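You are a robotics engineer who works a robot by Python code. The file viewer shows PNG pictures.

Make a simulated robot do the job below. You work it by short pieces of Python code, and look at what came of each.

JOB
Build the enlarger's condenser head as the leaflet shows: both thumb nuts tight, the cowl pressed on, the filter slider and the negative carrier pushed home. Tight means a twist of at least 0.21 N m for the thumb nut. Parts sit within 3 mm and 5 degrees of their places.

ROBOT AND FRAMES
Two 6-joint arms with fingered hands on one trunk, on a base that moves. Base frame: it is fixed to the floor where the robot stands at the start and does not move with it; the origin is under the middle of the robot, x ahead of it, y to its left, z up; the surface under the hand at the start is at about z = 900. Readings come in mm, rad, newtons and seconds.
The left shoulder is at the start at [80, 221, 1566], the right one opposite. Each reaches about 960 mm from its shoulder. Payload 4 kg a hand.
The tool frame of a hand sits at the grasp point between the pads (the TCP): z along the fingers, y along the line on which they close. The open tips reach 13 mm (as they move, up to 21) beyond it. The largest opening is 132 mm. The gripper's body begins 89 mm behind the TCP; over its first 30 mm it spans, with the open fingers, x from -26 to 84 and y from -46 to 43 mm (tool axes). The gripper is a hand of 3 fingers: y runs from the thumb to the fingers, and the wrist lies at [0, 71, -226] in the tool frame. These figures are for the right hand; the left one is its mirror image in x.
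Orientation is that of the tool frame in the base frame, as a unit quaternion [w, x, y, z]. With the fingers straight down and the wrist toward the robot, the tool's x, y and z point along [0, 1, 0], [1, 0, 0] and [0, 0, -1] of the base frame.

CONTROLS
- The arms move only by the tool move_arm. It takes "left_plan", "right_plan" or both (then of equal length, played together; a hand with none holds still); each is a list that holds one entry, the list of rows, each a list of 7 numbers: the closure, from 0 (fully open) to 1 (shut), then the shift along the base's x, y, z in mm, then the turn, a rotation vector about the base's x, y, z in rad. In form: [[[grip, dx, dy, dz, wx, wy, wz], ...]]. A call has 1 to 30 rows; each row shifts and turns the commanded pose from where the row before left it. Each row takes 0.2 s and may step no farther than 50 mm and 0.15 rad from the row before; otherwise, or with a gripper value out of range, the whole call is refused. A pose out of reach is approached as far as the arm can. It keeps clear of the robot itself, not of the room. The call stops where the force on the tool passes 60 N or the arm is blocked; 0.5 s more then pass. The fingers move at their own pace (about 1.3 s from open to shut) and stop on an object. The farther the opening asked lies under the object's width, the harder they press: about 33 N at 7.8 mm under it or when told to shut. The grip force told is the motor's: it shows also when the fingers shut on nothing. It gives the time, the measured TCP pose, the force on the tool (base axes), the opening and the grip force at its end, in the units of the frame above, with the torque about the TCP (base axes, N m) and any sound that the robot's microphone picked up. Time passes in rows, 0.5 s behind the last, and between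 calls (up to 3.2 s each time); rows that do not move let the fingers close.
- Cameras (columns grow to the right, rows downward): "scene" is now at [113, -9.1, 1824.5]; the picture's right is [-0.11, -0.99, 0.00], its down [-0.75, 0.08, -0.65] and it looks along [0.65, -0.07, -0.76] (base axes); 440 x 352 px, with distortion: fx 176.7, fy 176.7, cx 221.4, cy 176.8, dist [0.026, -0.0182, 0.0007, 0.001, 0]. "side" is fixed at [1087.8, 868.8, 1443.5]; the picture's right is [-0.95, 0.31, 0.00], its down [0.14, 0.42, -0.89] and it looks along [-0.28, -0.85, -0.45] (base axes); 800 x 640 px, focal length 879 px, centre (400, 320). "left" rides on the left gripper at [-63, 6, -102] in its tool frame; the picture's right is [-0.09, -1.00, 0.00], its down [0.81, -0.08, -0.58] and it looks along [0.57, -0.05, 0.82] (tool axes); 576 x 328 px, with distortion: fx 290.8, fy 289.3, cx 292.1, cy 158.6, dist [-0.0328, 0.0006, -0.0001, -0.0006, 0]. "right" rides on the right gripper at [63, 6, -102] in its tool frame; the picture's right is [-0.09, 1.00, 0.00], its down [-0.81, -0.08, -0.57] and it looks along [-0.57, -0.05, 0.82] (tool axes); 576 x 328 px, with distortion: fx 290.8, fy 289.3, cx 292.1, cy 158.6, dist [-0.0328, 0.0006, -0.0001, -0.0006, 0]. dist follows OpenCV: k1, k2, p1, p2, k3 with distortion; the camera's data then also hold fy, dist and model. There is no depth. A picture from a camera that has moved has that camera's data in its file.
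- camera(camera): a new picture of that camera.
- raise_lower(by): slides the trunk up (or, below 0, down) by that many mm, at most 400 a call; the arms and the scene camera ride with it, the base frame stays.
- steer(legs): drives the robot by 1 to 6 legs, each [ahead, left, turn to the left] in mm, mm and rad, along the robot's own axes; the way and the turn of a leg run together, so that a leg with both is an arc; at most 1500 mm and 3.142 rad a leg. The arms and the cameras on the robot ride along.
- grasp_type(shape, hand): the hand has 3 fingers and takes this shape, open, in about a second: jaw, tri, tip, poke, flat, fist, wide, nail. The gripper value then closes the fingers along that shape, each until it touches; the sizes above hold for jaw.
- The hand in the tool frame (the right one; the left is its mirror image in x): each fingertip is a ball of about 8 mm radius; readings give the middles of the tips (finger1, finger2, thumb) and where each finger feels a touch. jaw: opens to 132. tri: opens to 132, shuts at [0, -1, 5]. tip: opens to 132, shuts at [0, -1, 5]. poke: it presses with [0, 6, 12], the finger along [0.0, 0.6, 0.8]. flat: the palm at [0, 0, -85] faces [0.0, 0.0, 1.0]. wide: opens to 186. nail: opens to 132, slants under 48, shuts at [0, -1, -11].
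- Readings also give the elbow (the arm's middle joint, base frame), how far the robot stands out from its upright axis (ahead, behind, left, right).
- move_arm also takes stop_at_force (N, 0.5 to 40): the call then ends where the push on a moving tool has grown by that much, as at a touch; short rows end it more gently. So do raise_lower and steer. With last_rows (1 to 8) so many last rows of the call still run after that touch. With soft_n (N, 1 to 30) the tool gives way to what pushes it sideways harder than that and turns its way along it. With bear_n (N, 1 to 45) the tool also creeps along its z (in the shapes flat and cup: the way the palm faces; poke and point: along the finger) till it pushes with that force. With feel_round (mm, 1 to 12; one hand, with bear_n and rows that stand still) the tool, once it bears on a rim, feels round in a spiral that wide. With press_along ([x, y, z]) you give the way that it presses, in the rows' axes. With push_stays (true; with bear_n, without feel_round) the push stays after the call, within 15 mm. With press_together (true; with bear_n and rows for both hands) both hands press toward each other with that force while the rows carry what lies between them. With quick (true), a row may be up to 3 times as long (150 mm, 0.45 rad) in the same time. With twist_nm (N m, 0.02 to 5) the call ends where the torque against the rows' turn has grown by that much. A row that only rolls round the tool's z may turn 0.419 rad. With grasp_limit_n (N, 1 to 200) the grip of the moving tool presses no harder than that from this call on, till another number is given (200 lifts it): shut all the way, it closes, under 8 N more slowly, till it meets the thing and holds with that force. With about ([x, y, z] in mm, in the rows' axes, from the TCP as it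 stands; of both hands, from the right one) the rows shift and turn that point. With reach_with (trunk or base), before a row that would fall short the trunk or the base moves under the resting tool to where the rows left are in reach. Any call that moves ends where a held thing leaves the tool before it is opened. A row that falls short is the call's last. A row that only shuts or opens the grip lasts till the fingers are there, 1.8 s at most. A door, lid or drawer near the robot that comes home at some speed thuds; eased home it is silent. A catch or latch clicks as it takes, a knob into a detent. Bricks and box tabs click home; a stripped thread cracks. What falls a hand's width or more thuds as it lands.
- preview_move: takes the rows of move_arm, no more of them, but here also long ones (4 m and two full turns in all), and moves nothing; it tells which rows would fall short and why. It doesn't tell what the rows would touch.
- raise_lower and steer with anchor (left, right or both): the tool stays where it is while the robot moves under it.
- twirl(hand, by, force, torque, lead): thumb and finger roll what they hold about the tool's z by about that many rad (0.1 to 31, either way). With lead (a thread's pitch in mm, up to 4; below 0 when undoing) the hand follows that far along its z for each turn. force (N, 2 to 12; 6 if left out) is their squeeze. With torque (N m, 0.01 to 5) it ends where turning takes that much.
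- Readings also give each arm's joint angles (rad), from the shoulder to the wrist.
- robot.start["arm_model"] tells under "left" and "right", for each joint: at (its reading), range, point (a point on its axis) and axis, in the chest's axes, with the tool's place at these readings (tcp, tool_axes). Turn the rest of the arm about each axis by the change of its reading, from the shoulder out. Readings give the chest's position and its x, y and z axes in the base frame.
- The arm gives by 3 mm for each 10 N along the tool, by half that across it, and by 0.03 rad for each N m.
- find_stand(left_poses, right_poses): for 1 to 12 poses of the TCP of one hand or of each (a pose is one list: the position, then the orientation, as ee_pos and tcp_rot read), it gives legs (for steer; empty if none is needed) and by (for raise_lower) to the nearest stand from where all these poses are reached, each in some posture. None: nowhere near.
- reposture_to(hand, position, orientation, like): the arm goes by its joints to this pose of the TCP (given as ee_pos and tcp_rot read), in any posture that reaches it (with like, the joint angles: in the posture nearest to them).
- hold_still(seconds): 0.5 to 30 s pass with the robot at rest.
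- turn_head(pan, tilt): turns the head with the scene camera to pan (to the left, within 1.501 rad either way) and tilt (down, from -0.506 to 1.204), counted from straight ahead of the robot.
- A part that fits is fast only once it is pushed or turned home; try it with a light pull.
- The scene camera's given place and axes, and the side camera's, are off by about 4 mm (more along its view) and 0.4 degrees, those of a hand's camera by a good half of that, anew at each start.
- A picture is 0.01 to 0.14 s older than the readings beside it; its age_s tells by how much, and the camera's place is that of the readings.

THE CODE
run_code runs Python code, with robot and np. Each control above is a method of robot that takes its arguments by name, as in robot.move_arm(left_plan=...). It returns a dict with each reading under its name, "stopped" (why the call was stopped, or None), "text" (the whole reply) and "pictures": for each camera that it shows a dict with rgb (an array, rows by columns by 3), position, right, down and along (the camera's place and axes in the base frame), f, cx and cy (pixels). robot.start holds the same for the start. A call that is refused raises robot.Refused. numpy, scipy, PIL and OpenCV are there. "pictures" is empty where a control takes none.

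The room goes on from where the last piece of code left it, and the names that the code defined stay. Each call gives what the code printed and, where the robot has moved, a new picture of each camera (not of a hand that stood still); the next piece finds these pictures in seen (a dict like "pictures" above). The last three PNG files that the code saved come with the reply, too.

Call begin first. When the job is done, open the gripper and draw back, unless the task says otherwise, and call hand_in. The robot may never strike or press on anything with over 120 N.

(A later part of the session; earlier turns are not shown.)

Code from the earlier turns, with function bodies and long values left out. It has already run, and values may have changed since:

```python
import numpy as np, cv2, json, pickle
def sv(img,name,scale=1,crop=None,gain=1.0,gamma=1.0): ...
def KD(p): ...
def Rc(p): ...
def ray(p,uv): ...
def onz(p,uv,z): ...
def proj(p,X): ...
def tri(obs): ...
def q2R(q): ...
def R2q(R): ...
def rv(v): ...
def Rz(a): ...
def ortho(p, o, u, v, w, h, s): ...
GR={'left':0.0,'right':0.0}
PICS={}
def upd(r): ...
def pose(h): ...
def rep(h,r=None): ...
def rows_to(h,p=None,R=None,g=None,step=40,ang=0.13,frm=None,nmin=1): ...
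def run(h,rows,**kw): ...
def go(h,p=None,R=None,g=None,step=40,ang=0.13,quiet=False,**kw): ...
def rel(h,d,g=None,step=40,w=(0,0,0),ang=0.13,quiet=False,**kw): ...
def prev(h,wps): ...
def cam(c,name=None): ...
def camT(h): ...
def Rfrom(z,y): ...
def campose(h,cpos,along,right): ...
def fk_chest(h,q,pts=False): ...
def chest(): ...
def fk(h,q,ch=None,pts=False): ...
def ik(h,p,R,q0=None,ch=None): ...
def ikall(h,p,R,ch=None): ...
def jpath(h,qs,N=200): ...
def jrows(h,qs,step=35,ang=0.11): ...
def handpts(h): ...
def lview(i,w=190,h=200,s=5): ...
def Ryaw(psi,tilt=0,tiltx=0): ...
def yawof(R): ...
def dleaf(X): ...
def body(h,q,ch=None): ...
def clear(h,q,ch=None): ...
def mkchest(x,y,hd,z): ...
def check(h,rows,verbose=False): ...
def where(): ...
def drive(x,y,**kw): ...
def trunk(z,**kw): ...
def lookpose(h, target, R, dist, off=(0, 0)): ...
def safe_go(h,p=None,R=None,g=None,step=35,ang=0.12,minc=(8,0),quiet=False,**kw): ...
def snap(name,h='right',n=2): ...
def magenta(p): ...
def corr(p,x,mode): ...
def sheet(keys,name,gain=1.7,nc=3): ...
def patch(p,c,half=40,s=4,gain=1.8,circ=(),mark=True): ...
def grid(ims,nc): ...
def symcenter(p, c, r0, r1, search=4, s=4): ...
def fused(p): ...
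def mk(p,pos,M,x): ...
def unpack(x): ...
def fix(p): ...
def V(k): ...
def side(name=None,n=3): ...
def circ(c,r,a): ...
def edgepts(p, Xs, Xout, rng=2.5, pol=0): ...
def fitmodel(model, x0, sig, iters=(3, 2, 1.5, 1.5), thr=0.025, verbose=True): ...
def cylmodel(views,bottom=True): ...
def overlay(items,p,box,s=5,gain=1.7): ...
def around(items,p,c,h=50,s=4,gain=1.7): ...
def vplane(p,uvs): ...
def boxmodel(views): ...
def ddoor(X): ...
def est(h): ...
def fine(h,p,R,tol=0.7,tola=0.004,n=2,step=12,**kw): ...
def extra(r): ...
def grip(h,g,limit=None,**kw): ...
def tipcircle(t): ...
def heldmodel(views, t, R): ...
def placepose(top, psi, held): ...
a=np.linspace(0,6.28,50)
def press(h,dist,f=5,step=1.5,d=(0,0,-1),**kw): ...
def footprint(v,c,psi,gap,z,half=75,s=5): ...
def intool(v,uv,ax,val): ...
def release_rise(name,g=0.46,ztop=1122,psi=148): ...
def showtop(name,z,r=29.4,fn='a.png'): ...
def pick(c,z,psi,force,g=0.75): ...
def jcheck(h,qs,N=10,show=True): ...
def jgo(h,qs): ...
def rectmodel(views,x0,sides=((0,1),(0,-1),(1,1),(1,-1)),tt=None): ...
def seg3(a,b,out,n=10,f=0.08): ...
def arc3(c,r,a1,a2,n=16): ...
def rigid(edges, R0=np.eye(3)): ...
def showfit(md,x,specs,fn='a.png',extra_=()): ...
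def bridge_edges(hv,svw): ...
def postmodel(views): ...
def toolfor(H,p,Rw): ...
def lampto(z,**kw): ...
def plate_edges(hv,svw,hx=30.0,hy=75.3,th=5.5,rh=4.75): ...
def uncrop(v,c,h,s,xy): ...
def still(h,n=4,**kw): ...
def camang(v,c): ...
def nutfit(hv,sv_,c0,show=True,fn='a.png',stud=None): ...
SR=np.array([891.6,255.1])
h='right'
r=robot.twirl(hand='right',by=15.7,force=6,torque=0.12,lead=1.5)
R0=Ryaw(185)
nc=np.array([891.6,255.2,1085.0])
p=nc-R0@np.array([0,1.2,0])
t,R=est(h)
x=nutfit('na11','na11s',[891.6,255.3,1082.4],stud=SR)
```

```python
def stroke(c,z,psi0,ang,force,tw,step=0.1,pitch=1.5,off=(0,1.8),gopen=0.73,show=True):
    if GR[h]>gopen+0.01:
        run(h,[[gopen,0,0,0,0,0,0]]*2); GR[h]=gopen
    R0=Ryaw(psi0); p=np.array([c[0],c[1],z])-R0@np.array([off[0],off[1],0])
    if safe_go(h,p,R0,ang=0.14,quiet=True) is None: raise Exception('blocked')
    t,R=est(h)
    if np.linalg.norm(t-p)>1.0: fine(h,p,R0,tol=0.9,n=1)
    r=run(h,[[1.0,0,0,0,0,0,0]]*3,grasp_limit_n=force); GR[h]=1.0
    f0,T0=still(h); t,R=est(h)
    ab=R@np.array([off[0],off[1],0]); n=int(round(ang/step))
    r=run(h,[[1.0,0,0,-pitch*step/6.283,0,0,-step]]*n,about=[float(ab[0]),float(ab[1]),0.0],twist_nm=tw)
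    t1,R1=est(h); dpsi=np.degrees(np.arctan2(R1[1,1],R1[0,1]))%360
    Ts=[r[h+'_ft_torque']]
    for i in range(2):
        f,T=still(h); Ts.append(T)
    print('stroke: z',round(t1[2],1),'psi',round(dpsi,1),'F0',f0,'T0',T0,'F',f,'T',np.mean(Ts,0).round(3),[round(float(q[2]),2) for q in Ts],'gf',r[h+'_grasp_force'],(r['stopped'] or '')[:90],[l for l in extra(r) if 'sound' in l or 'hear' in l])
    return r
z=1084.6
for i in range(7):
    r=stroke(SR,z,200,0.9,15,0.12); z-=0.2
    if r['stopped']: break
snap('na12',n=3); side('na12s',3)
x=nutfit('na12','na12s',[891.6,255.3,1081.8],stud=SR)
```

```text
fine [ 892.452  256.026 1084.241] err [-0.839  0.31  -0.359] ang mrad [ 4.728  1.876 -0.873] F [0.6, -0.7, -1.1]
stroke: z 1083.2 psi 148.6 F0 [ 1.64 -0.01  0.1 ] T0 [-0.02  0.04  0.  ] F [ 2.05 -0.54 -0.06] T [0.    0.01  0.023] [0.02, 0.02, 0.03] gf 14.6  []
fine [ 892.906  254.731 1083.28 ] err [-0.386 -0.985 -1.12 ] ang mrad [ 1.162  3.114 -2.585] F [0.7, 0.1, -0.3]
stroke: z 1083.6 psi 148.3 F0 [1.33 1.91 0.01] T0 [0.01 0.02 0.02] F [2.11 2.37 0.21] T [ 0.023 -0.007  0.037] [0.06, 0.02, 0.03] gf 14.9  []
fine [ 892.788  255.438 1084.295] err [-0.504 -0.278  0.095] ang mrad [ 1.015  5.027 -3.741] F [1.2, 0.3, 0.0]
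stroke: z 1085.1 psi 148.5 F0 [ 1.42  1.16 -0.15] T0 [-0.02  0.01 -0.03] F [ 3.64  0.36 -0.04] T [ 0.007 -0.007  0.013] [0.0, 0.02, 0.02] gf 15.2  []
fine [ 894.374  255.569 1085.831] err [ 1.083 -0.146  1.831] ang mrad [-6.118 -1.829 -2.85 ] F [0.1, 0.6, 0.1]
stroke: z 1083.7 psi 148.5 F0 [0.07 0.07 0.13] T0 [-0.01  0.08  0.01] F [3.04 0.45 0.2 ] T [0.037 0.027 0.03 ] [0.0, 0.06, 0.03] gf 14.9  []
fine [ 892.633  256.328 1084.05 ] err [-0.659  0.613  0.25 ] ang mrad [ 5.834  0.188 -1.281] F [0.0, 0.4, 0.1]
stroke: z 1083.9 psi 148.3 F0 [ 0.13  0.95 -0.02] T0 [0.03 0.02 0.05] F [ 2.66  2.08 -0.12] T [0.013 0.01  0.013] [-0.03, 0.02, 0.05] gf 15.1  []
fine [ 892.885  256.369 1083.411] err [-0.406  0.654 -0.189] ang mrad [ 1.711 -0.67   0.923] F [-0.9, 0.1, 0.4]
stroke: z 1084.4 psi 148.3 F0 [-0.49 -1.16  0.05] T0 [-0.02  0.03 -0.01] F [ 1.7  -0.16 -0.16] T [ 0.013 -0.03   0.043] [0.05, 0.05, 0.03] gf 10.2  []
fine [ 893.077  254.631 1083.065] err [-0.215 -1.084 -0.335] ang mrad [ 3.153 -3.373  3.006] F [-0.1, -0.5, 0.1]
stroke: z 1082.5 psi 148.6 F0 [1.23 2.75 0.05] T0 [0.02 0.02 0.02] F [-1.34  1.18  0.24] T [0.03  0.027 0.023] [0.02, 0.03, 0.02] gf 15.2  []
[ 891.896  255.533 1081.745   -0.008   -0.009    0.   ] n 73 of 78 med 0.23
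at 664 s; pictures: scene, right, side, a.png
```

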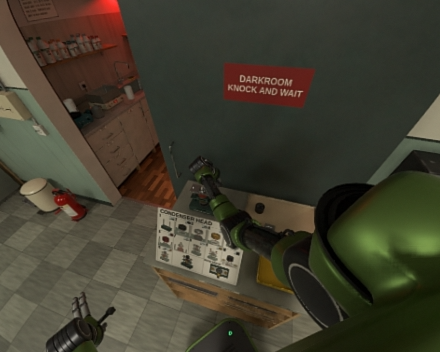

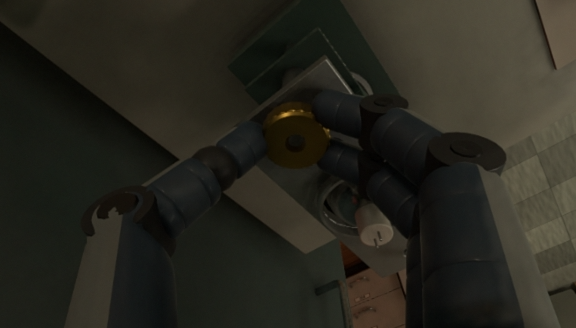

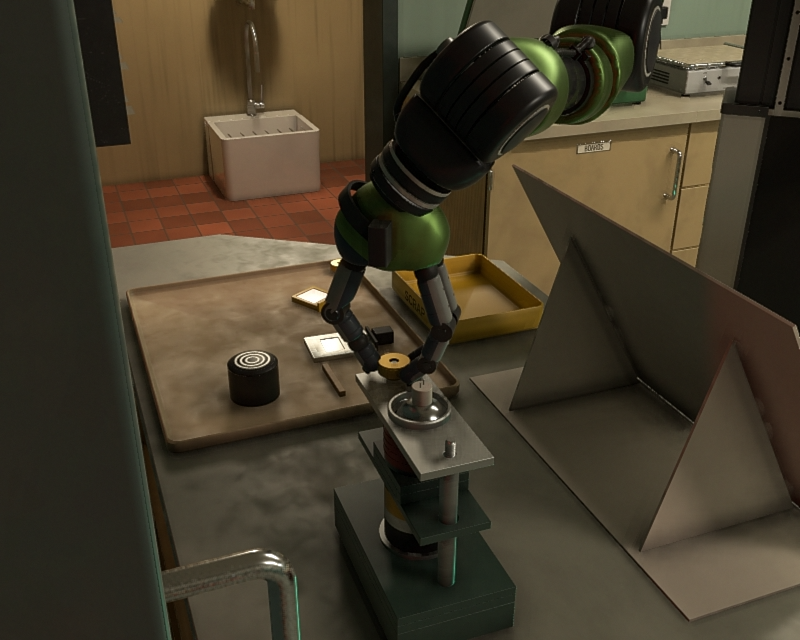

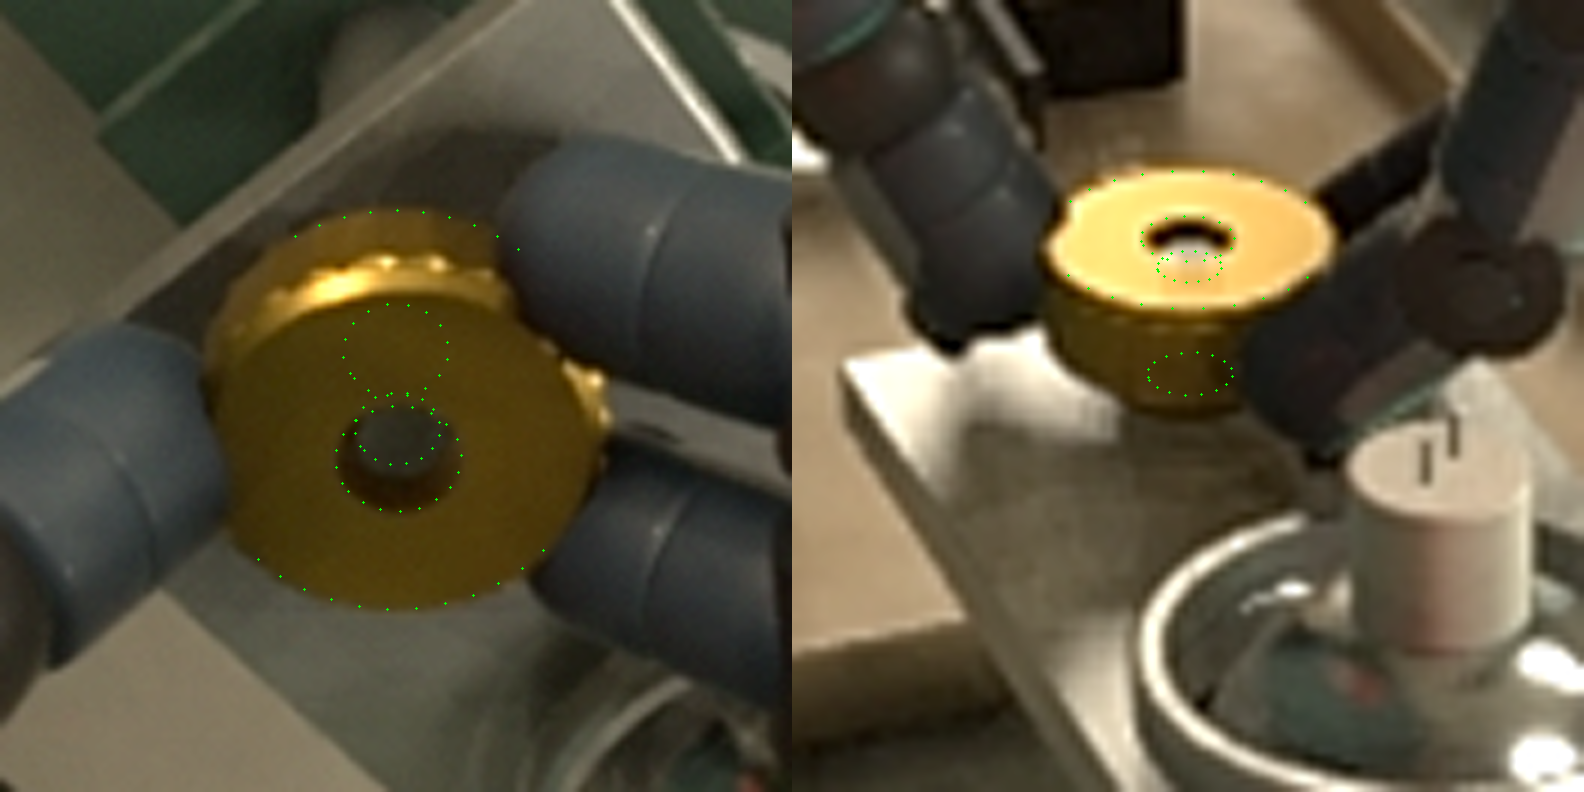

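```python
z=1083.3
for i in range(5):
    r=stroke(SR,z,200,0.9,20,0.12,step=0.05,pitch=1.25); z-=0.1
    if r['stopped']: break
snap('na13',n=3); side('na13s',3)
x=nutfit('na13','na13s',[891.6,255.3,1081.4],stud=SR)
```

```text
fine [ 893.317  254.013 1082.922] err [ 0.026 -1.702 -0.378] ang mrad [0.12  7.394 4.851] F [0.5, -0.1, -0.3]
stroke: z 1082.4 psi 148.9 F0 [ 1.35  2.26 -0.17] T0 [0.01 0.03 0.03] F [ 0.12  1.72 -0.11] T [0.01  0.027 0.037] [0.06, 0.04, 0.01] gf 20.3  []
fine [ 892.852  256.539 1084.574] err [-0.44   0.824  1.374] ang mrad [-0.168  5.628  2.838] F [-0.1, -0.6, 0.0]
stroke: z 1082.9 psi 148.8 F0 [ 1.92  0.43 -0.34] T0 [-0.02 -0.01  0.  ] F [ 1.45 -0.76  0.21] T [0.   0.01 0.02] [0.01, 0.02, 0.03] gf 20.6  []
fine [ 894.13   256.72  1082.115] err [ 0.838  1.004 -0.985] ang mrad [ 0.726 -3.381  3.791] F [0.6, 0.3, 0.1]
stroke: z 1082.0 psi 148.8 F0 [0.31 0.59 0.12] T0 [-0.02  0.06 -0.01] F [-1.3   0.51  0.19] T [0.017 0.047 0.067] [0.06, 0.06, 0.08] gf 20.3  []
stroke: z 1081.7 psi 148.7 F0 [-0.33  0.67 -0.19] T0 [0.01 0.02 0.01] F [ 2.48  2.68 -0.31] T [0.037 0.017 0.043] [0.03, 0.06, 0.04] gf 19.7  []
fine [ 893.764  256.617 1082.901] err [0.473 0.901 0.001] ang mrad [-2.391  3.489 -1.446] F [-0.4, -0.2, -0.1]
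stroke: z 1081.7 psi 163.3 F0 [-0.12 -0.21  0.1 ] T0 [-0.03  0.   -0.01] F [ 0.17 -1.87  0.1 ] T [-0.007  0.023  0.063] [0.05, 0.06, 0.08] gf 20.4 stopped in row 14 (right hand): the torque grew by the amount asked; the commanded pose is []
[ 891.558  255.689 1081.023    0.004    0.007   -0.   ] n 71 of 78 med 0.205
at 728 s; pictures: scene, right, side, a.png
```

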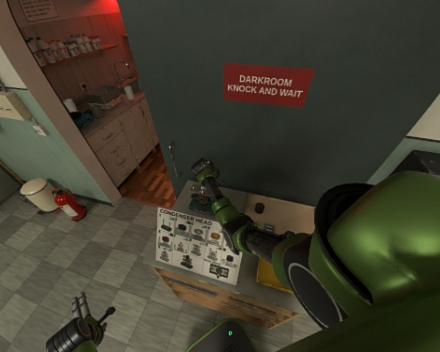

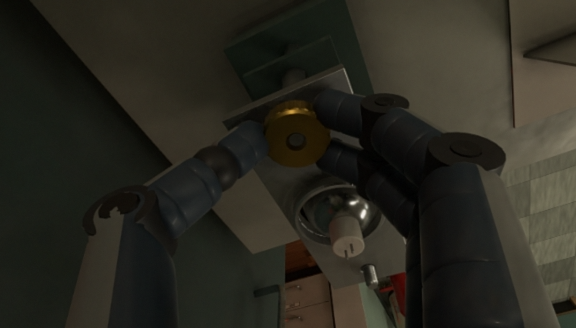

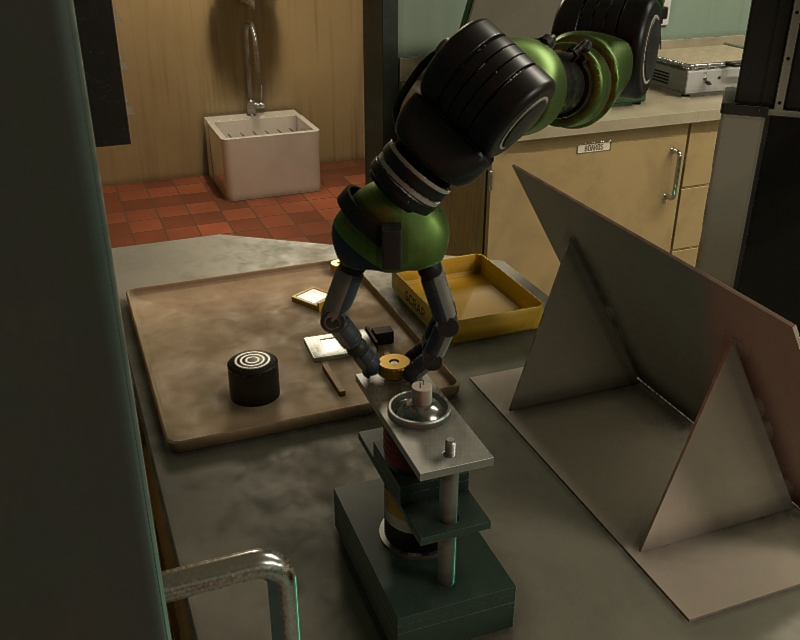

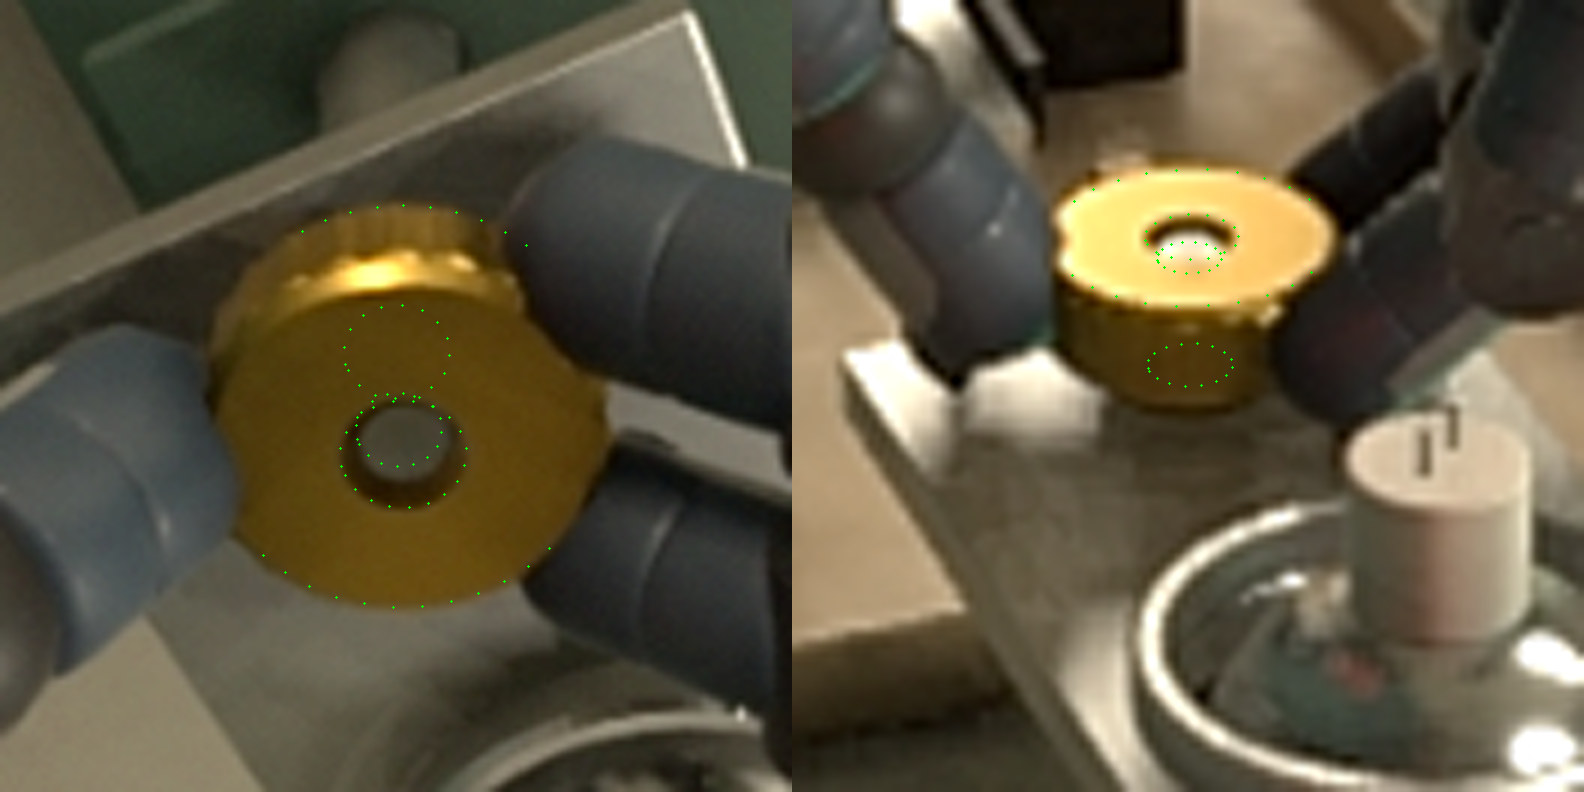

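```python
def regrip(c,z,psi0,force,off=(0,1.8),gopen=0.73):
    if GR[h]>gopen+0.01:
        run(h,[[gopen,0,0,0,0,0,0]]*2); GR[h]=gopen
    R0=Ryaw(psi0); p=np.array([c[0],c[1],z])-R0@np.array([off[0],off[1],0])
    if safe_go(h,p,R0,ang=0.14,quiet=True) is None: raise Exception('blocked')
    r=run(h,[[1.0,0,0,0,0,0,0]]*3,grasp_limit_n=force); GR[h]=1.0
    print('regrip',still(h),r[h+'_grasp_force'],r[h+'_touch'] if h+'_touch' in r else None)
def tq(n=3):
    Ts=[];Fs=[]
    for i in range(n):
        r=run(h,[[GR[h],0,0,0,0,0,0]]); Ts.append(r[h+'_ft_torque']); Fs.append(r[h+'_ft_force'])
    return np.mean(Fs,0),np.mean(Ts,0)
def tighten(target=0.30,d=0.04,nmax=18,off=(0,1.8)):
    tot=0
    for i in range(nmax):
        t,R=est(h); ab=R@np.array([off[0],off[1],0])
        r=run(h,[[1.0,0,0,0,0,0,-d/2]]*2,about=[float(ab[0]),float(ab[1]),0.0]); tot+=d
        F,T=tq(2); Tz=(2*T[2]+r[h+'_ft_torque'][2])/3
        print(round(tot,2),'Tz',round(Tz,3),'F',F.round(1),[l for l in extra(r) if 'sound' in l or 'hear' in l],r['stopped'])
        if Tz>target or r['stopped']: break
    return Tz
regrip(SR,1083.0,200,30)
tighten(0.28)
print(tq(4))
snap('na14',n=3); side('na14s',3)
x=nutfit('na14','na14s',[891.6,255.3,1081.0],stud=SR)
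```

```text
regrip (array([-0.51, -2.22, -0.07]), array([-0.01,  0.09, -0.06])) 30.1 [[7.8, 12.5, 4.7], [-7.7, 13.3, 4.9], [-0.9, -11.4, 3.1]]
0.04 Tz 0.09 F [-0.3 -2.6 -0.4] [] None
0.08 Tz 0.163 F [-0.8 -4.   0.4] [] None
0.12 Tz 0.15 F [-0.8 -5.2 -0. ] [] None
0.16 Tz 0.163 F [-2.3 -5.3  0.6] [] None
0.2 Tz 0.16 F [-0.9 -3.4  0. ] [] None
0.24 Tz 0.177 F [-0.5 -3.8  0.3] [] None
0.28 Tz 0.173 F [-2.6 -5.4  0.2] [] None
0.32 Tz 0.2 F [-1.8 -5.  -0. ] [] None
0.36 Tz 0.19 F [-2.4 -5.3  0.2] [] None
0.4 Tz 0.207 F [-2.6 -5.1 -0.1] [] None
0.44 Tz 0.213 F [-3.2 -4.9 -0.6] [] None
0.48 Tz 0.19 F [-1.  -2.8  0.6] [] None
0.52 Tz 0.19 F [-3.1 -3.7 -0.2] [] None
0.56 Tz 0.227 F [-3.  -2.7 -0. ] [] None
0.6 Tz 0.247 F [-2.8 -3.4 -0. ] [] None
0.64 Tz 0.24 F [-2.7 -4.6  0.6] [] None
0.68 Tz 0.25 F [-3.3 -3.6 -0.2] [] None
0.72 Tz 0.283 F [-3.4 -3.6  0. ] [] None
(array([-2.375, -3.6  ,  0.4  ]), array([-0.035,  0.058,  0.24 ]))
[ 891.72   256.353 1081.285   -0.002   -0.015    0.   ] n 71 of 78 med 0.21
at 761 s; pictures: scene, right, side, a.png
```

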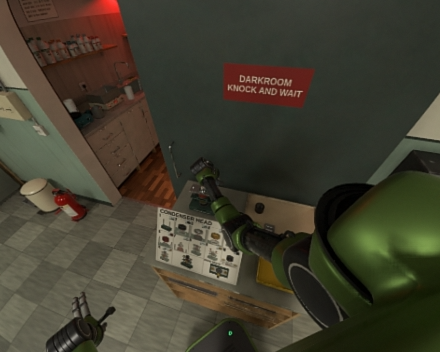

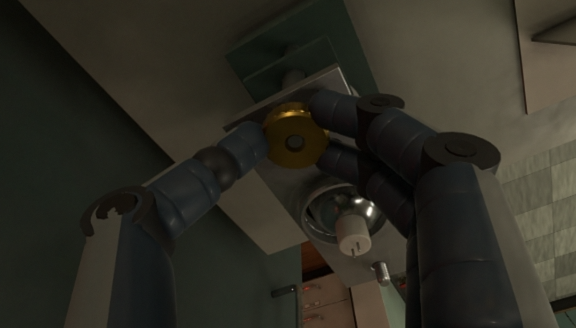

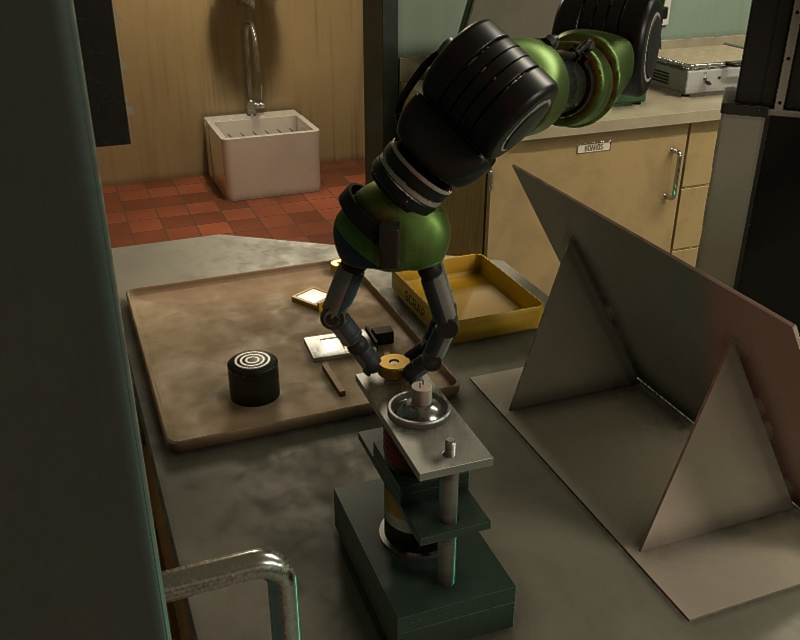

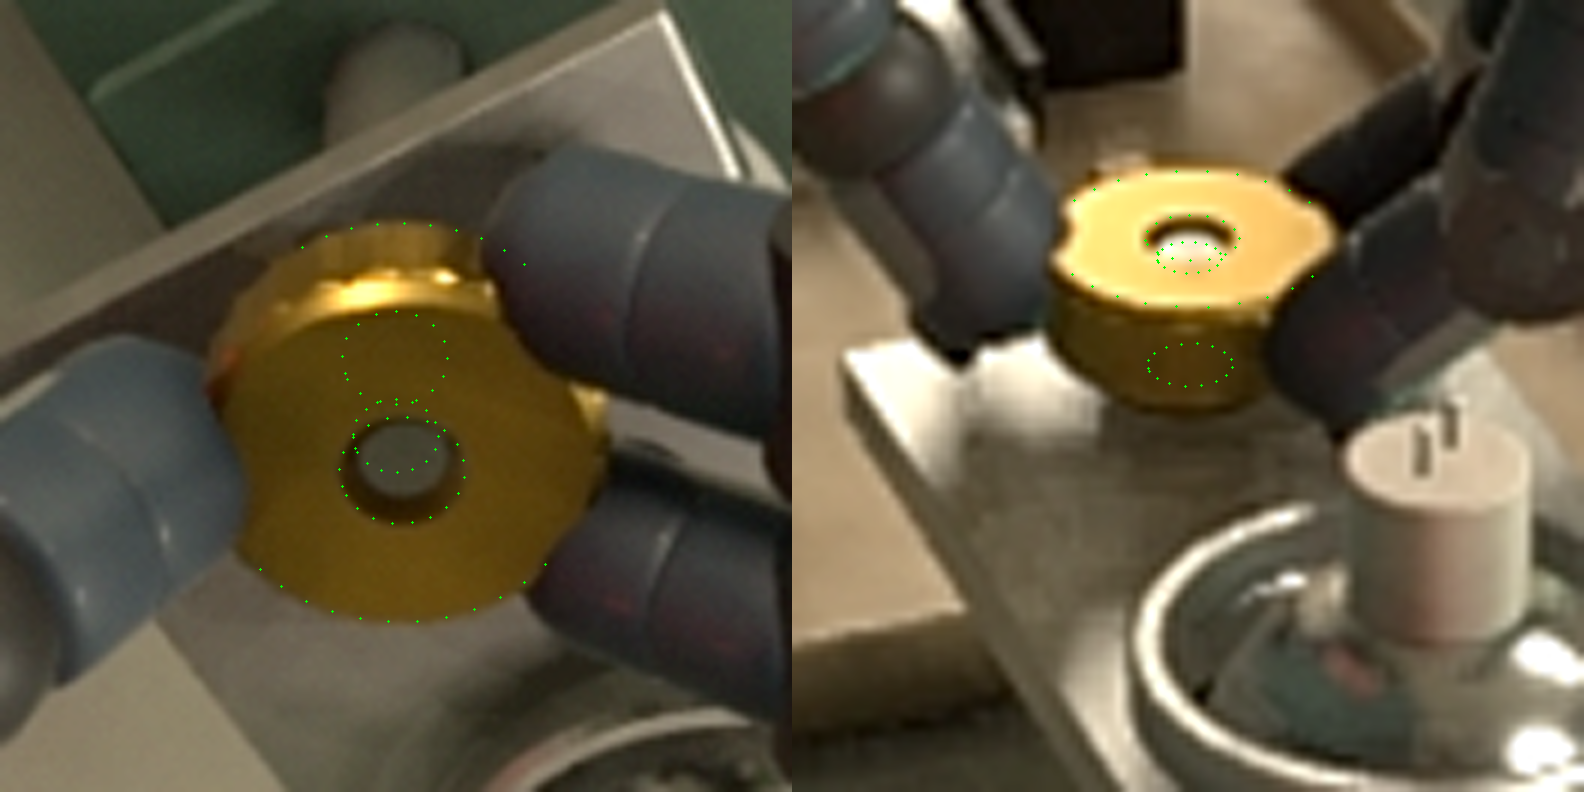

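```python
regrip([891.8,255.9],1083.0,200,30)
tighten(0.315,nmax=16)
print(tq(6))
snap('na15',n=3); side('na15s',3)
x=nutfit('na15','na15s',[891.6,255.3,1081.0],stud=SR)
```

```text
regrip (array([1.49, 0.21, 0.26]), array([-0.04,  0.02, -0.07])) 30.0 [[10.5, 14.6, 5.8], [-8.8, 13.3, 4.1], [-1.3, -10.3, 2.8]]
0.04 Tz 0.017 F [-0.4 -1.2  0. ] [] None
0.08 Tz 0.103 F [ 1.6 -0.5  0.6] [] None
0.12 Tz 0.193 F [ 2.8 -0.2 -0.4] [] None
0.16 Tz 0.21 F [ 3.3  0.1 -0.2] [] None
0.2 Tz 0.253 F [3.  0.1 0.2] [] None
0.24 Tz 0.213 F [-0.9 -1.8 -2.4] [] None
0.28 Tz 0.24 F [-2.2 -0.4 -1.2] [] None
0.32 Tz 0.247 F [-1.2  0.6 -1.5] [] None
0.36 Tz 0.28 F [-1.3  0.3 -0.2] [] None
0.4 Tz 0.26 F [-1.4  1.2  0.2] [] None
0.44 Tz 0.27 F [-1.   1.8 -0.2] [] None
0.48 Tz 0.3 F [ 1.2  1.8 -0.4] [] None
0.52 Tz 0.307 F [ 1.6  2.  -2.3] [] None
0.56 Tz 0.317 F [ 2.1  1.2 -0.1] [] None
(array([1.467, 2.167, 0.3  ]), array([ 0.002, -0.04 ,  0.315]))
[ 891.45   256.199 1081.146   -0.008   -0.044    0.   ] n 71 of 78 med 0.23
at 792 s; pictures: scene, right, side, a.png
```

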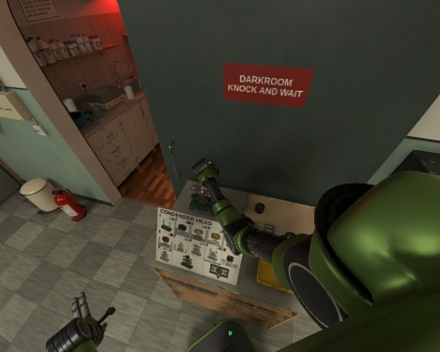

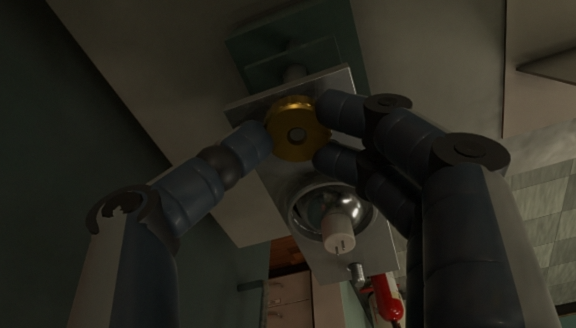

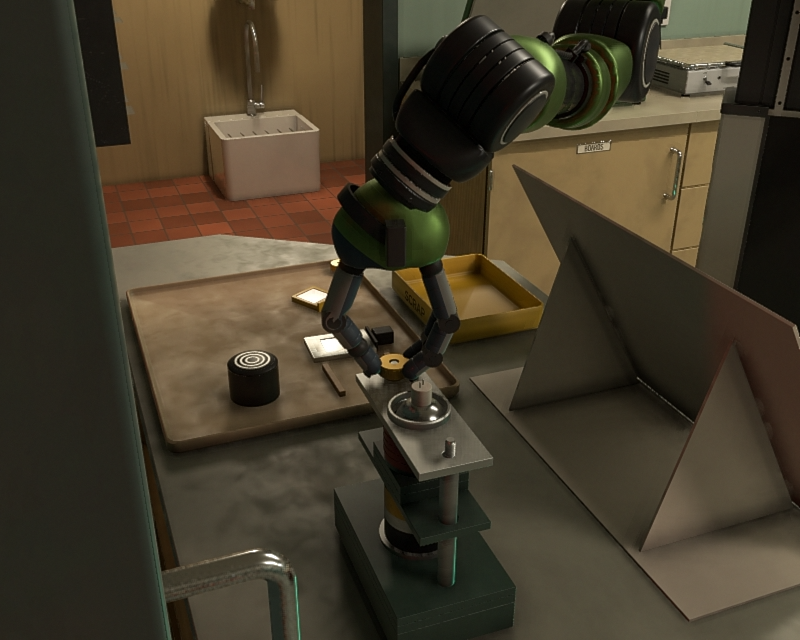

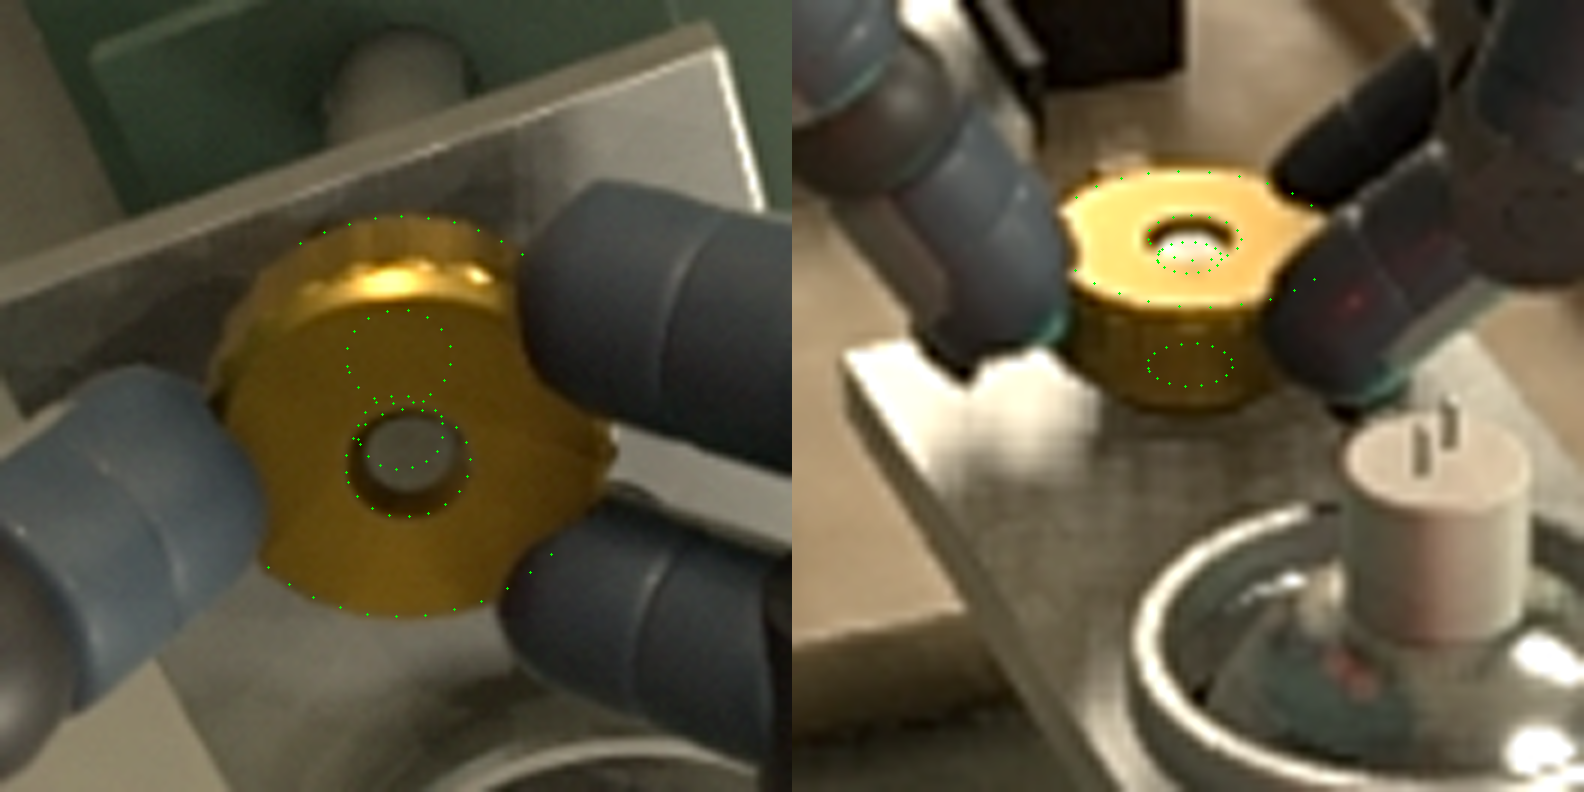

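```python
grip(h,0.70)
t,R=est(h)
safe_go(h,t+[0,0,60],R,step=12)
safe_go(h,[905,215,1150],Ryaw(150))
snap('na16',n=2); side('na16s',3)
for psi in (70,90,110,130,150,170):
    rows=rows_to(h,[940,100,1135],Ryaw(130))
    rows2=rows_to(h,[830,-300,1100],Ryaw(psi),frm=(np.array([940,100,1135.]),Ryaw(130)))
    rows3=rows_to(h,[788,-340,922],Ryaw(psi),frm=(np.array([830,-300,1100.]),Ryaw(psi)))
    print(psi,check(h,rows+rows2)[0],check(h,rows+rows2+rows3)[0])
print([k for k in PICS.keys()])
```

```text
['right_ft_force: [0.3, 0.1, 0.0]', 'right_mean force: [0.3, 0.54, -0.76]', 'right_ft_torque: [0.02, -0.01, 0.01]', 'right_finger_gap: 40.0', 'right_grasp_force: 0.0', 'right_fingertips: [[11.3, 28.1, 5.2], [-12.5, 28.1, 4.6], [-0.2, -29.4, 3.8]]']
right t 795.6 pos [ 891.8  255.2 1145.5] z [ 0.     0.003 -1.   ] y [-0.974  0.228  0.   ] F [0.6, 0.1, 0.1] T [-0.02, 0.0, 0.0] gap 40.0 gf 0.1 stop None {}
right t 796.7 pos [ 905.3  214.6 1148.4] z [ 0.003 -0.001 -1.   ] y [-0.87   0.494 -0.003] F [-0.2, -0.2, -1.5] T [-0.01, -0.01, -0.01] gap 40.0 gf 0.1 stop None {}
70 [66, 132, np.float64(0.05), 0] [66, 132, np.float64(0.05), 0]
90 [66, 132, np.float64(0.17), 0] [66, 132, np.float64(0.17), 0]
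110 [65, 132, np.float64(0.24), 0] [65, 132, np.float64(0.24), 0]
130 [65, 132, np.float64(0.26), 0] [65, 132, np.float64(0.26), 0]
150 [65, 132, np.float64(0.02), 0] [65, 132, np.float64(0.0), np.float64(10.3)]
170 [64, 132, np.float64(0.0), np.float64(59.2)] [64, 132, np.float64(0.0), np.float64(64.4)]
['L1', 'leaf0', 'leaf1', 'leaf2', 'leaf3', 'leaf4', 'leaf5', 'S1', 'R0', 'c0', 'c1', 'c2', 'c3', 'c4', 'c5', 'c6', 'c7', 'c8', 'd0', 'd1', 'd2', 'd3', 'd4', 'd5', 'd6', 'b0', 'sb0', 'b1', 'sb1', 'b2', 'sb2', 'b3', 'sb3', 'side0', 'k0', 'k1', 'h0', 'sh0', 'h1', 'sh1', 'sh2', 'k2', 'sk2', 'k3', 'sk3', 'h2', 'h3', 'sh3', 'k4', 'sk4', 'k5', 'sk5', 'h4', 'sh4', 'k6', 'sk6', 'g0', 'g1', 'g2', 'g3', 'sg3', 'g4', 'sg4', 'g5', 'sg5', 'sg6', 'k7', 'sk7', 'k8', 'sk8', 'h5', 'sh5', 'k9', 'sk9', 'k10', 'sk10', 'k11', 'k12', 'sk12', 'h6', 'sh6', 'h7', 'sh7', 'h8', 'sh8', 'k13', 'sk13', 'p0', 'sp0', 'p1', 'sp1', 'p2', 'p3', 'sp3', 'p4', 'sp4', 'p5', 'sp5', 'p6', 'sp6', 'p7', 'sp7', 'p8', 'sp8', 'p9', 'sp9', 'v0', 'v1', 'n0', 'sn0', 'n1', 'n2', 'sn2', 'n3', 'sn3', 'na5', 'na5s', 'na6', 'na6s', 'na7', 'na7s', 'na8', 'na8s', 'na9', 'na9s', 'na10', 'na10s', 'na11', 'na11s', 'na12', 'na12s', 'na13', 'na13s', 'na14', 'na14s', 'na15', 'na15s', 'na16', 'na16s']
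at 797 s; pictures: scene, right, side
```

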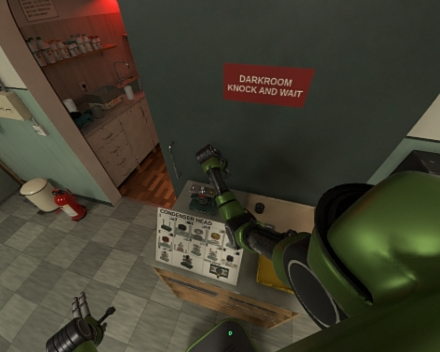

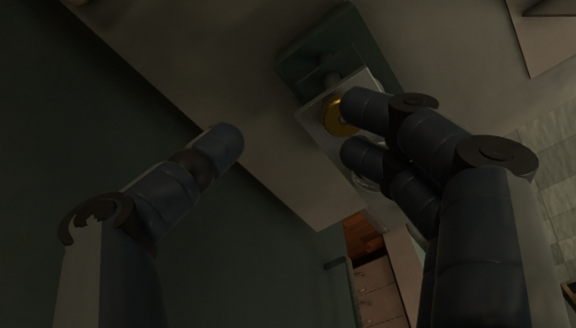

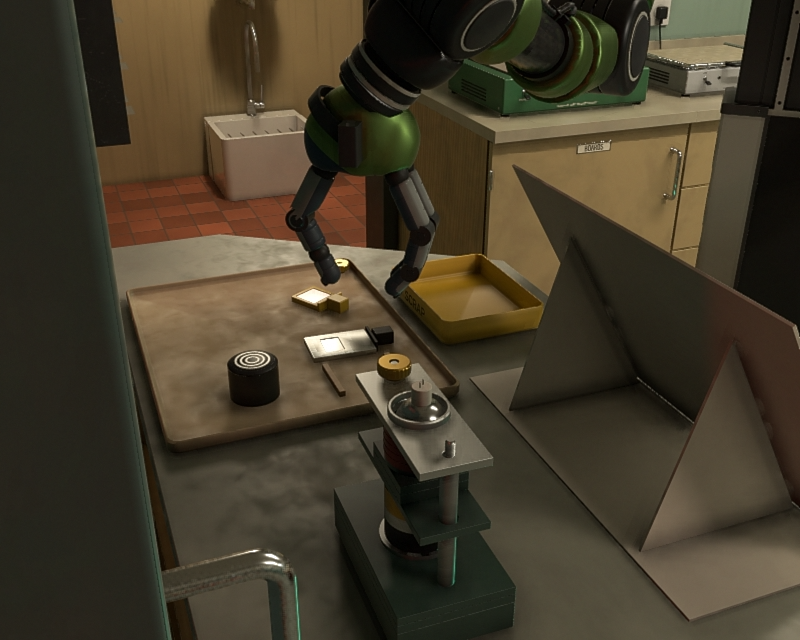

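```python
safe_go(h,[940,100,1135],Ryaw(130))
safe_go(h,[840,-290,1090],Ryaw(110))
safe_go(h,[800,-325,1000],Ryaw(100))
snap('nb0',n=3)
v=V('nb0')
overlay([(circ([788.4,-340.2,920.8],14,a[::2]),)] if False else [],v,None) if False else None
sv(v['rgb'],'a.png',scale=2.5,gain=1.7)
im=patch(v,[788.4,-340.2,915.5],half=60,s=6,gain=1.8)
print(type(im))
```

```text
right t 798.1 pos [ 940.6  100.6 1136.2] z [-0.     0.006 -1.   ] y [-0.645  0.765  0.005] F [0.3, 0.4, -0.8] T [0.02, -0.01, -0.01] gap 40.0 gf 0.1 stop None {}
right t 801.2 pos [ 841.7 -293.3 1088.9] z [-0.     0.002 -1.   ] y [-0.337  0.941  0.002] F [-0.2, 0.1, 0.0] T [0.01, 0.02, -0.04] gap 40.0 gf 0.1 stop None {}
right t 802.4 pos [ 801.3 -324.7  999.3] z [-0.004 -0.002 -1.   ] y [-0.167  0.986 -0.002] F [-0.2, -0.6, -0.4] T [-0.03, -0.04, 0.01] gap 40.0 gf 0.0 stop None {}
<class 'numpy.ndarray'>
at 802 s; pictures: scene, right, side, a.png
```

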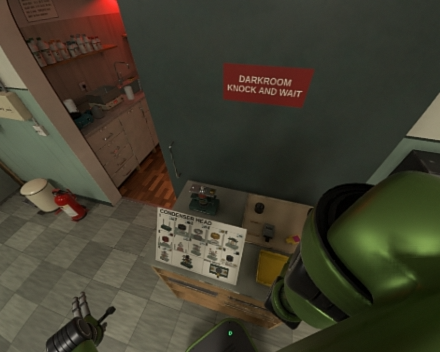

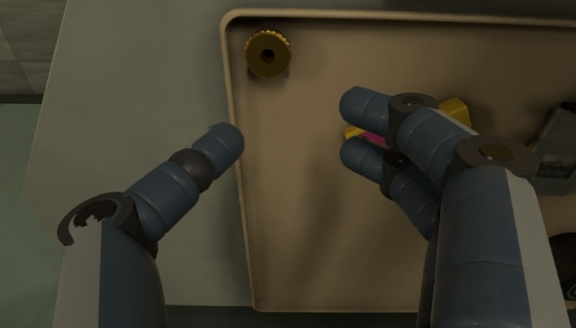

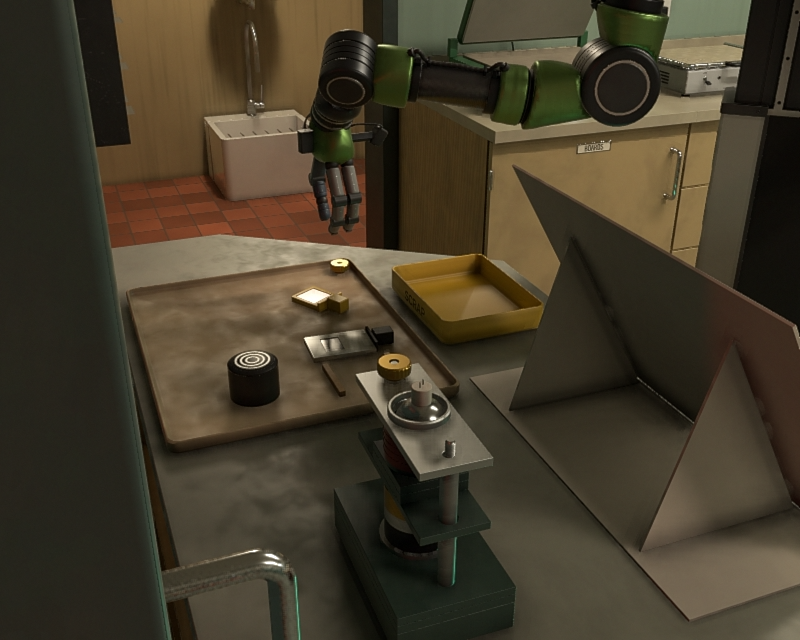

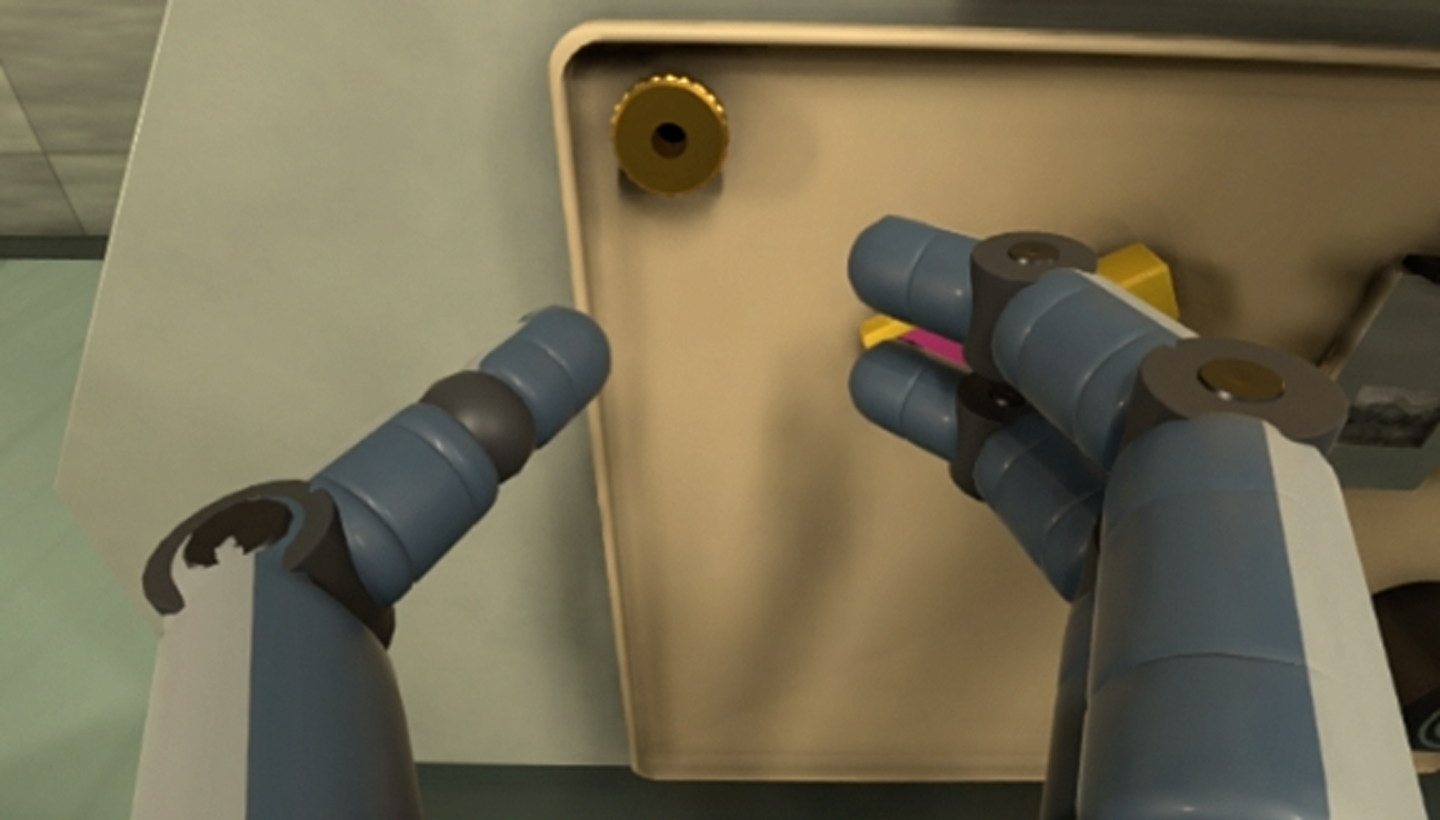

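```python
from PIL import Image
v=V('nb0')
print(onz(v,(669/2.5,138/2.5),920.8))
for uv in [(600,42),(800,48),(1000,53),(566,80),(575,200),(590,330),(578,50)]:
    print(uv,onz(v,(uv[0]/2.5,uv[1]/2.5),915.5).round(1))
ims=[footprint(v,[788.4,-340.2],psi,38,915.5,half=50,s=6) for psi in (50,135)]
sv(grid(ims,2),'a.png')
for psi in (40,50,60,135,140):
    rows=rows_to(h,[788,-340,960],Ryaw(psi))
    rows3=rows_to(h,[788,-340,922],Ryaw(psi),frm=(np.array([788,-340,960.]),Ryaw(psi)))
    print(psi,check(h,rows+rows3))
```

```text
[ 788.723 -339.594  920.8  ]
(600, 42) [ 769.1 -356.7  915.5]
(800, 48) [ 766.9 -309.8  915.5]
(1000, 53) [ 764.2 -262.5  915.5]
(566, 80) [ 778.1 -365.   915.5]
(575, 200) [ 808.1 -364.2  915.5]
(590, 330) [ 847.4 -361.6  915.5]
(578, 50) [ 771.2 -361.9  915.5]
Traceback (most recent call last):
  File "code104", line 7, in <module>
    ims=[footprint(v,[788.4,-340.2],psi,38,915.5,half=50,s=6) for psi in (50,135)]
         ~~~~~~~~~^^^^^^^^^^^^^^^^^^^^^^^^^^^^^^^^^^^^^^^^^^^
  File "code39", line 9, in footprint
    im=patch(V(v),[c[0],c[1],z],half,s,2.0,circ=[29.4]); R=Ryaw(psi); y=gap/2+8
             ~^^^
  File "code25", line 10, in V
    if k not in FX: FX[k]=fix(PICS[k])
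       ^^^^^^^^^^^
TypeError: unhashable type: 'dict'
at 802 s; pictures: none, as the robot has not moved
```

```python
ims=[footprint('nb0',[788.6,-339.8],psi,36,915.5,half=50,s=6) for psi in (50,135)]
sv(grid(ims,2),'a.png')
for psi in (40,50,60,135,140):
    rows=rows_to(h,[788,-340,960],Ryaw(psi))
    rows3=rows_to(h,[788,-340,922],Ryaw(psi),frm=(np.array([788,-340,960.]),Ryaw(psi)))
    print(psi,check(h,rows+rows3))
```

```text
40 ([164, 241, np.float64(0.12), 0], array([ 1.242,  0.2  ,  0.   ,  1.248, -0.612, -1.794, -1.086]))
50 ([164, 249, np.float64(0.21), 0], array([ 1.23 ,  0.167,  0.   ,  1.291, -0.656, -1.707, -1.225]))
60 ([164, 259, np.float64(0.31), 0], array([ 1.222,  0.132,  0.   ,  1.335, -0.686, -1.611, -1.362]))
135 ([168, 296, np.float64(0.28), 0], array([ 1.334, -0.073,  0.   ,  1.571, -0.289, -0.849, -2.687]))
140 ([168, 296, np.float64(0.15), 0], array([ 1.351, -0.078,  0.   ,  1.576, -0.205, -0.824, -2.823]))
at 802 s; pictures: a.png
```

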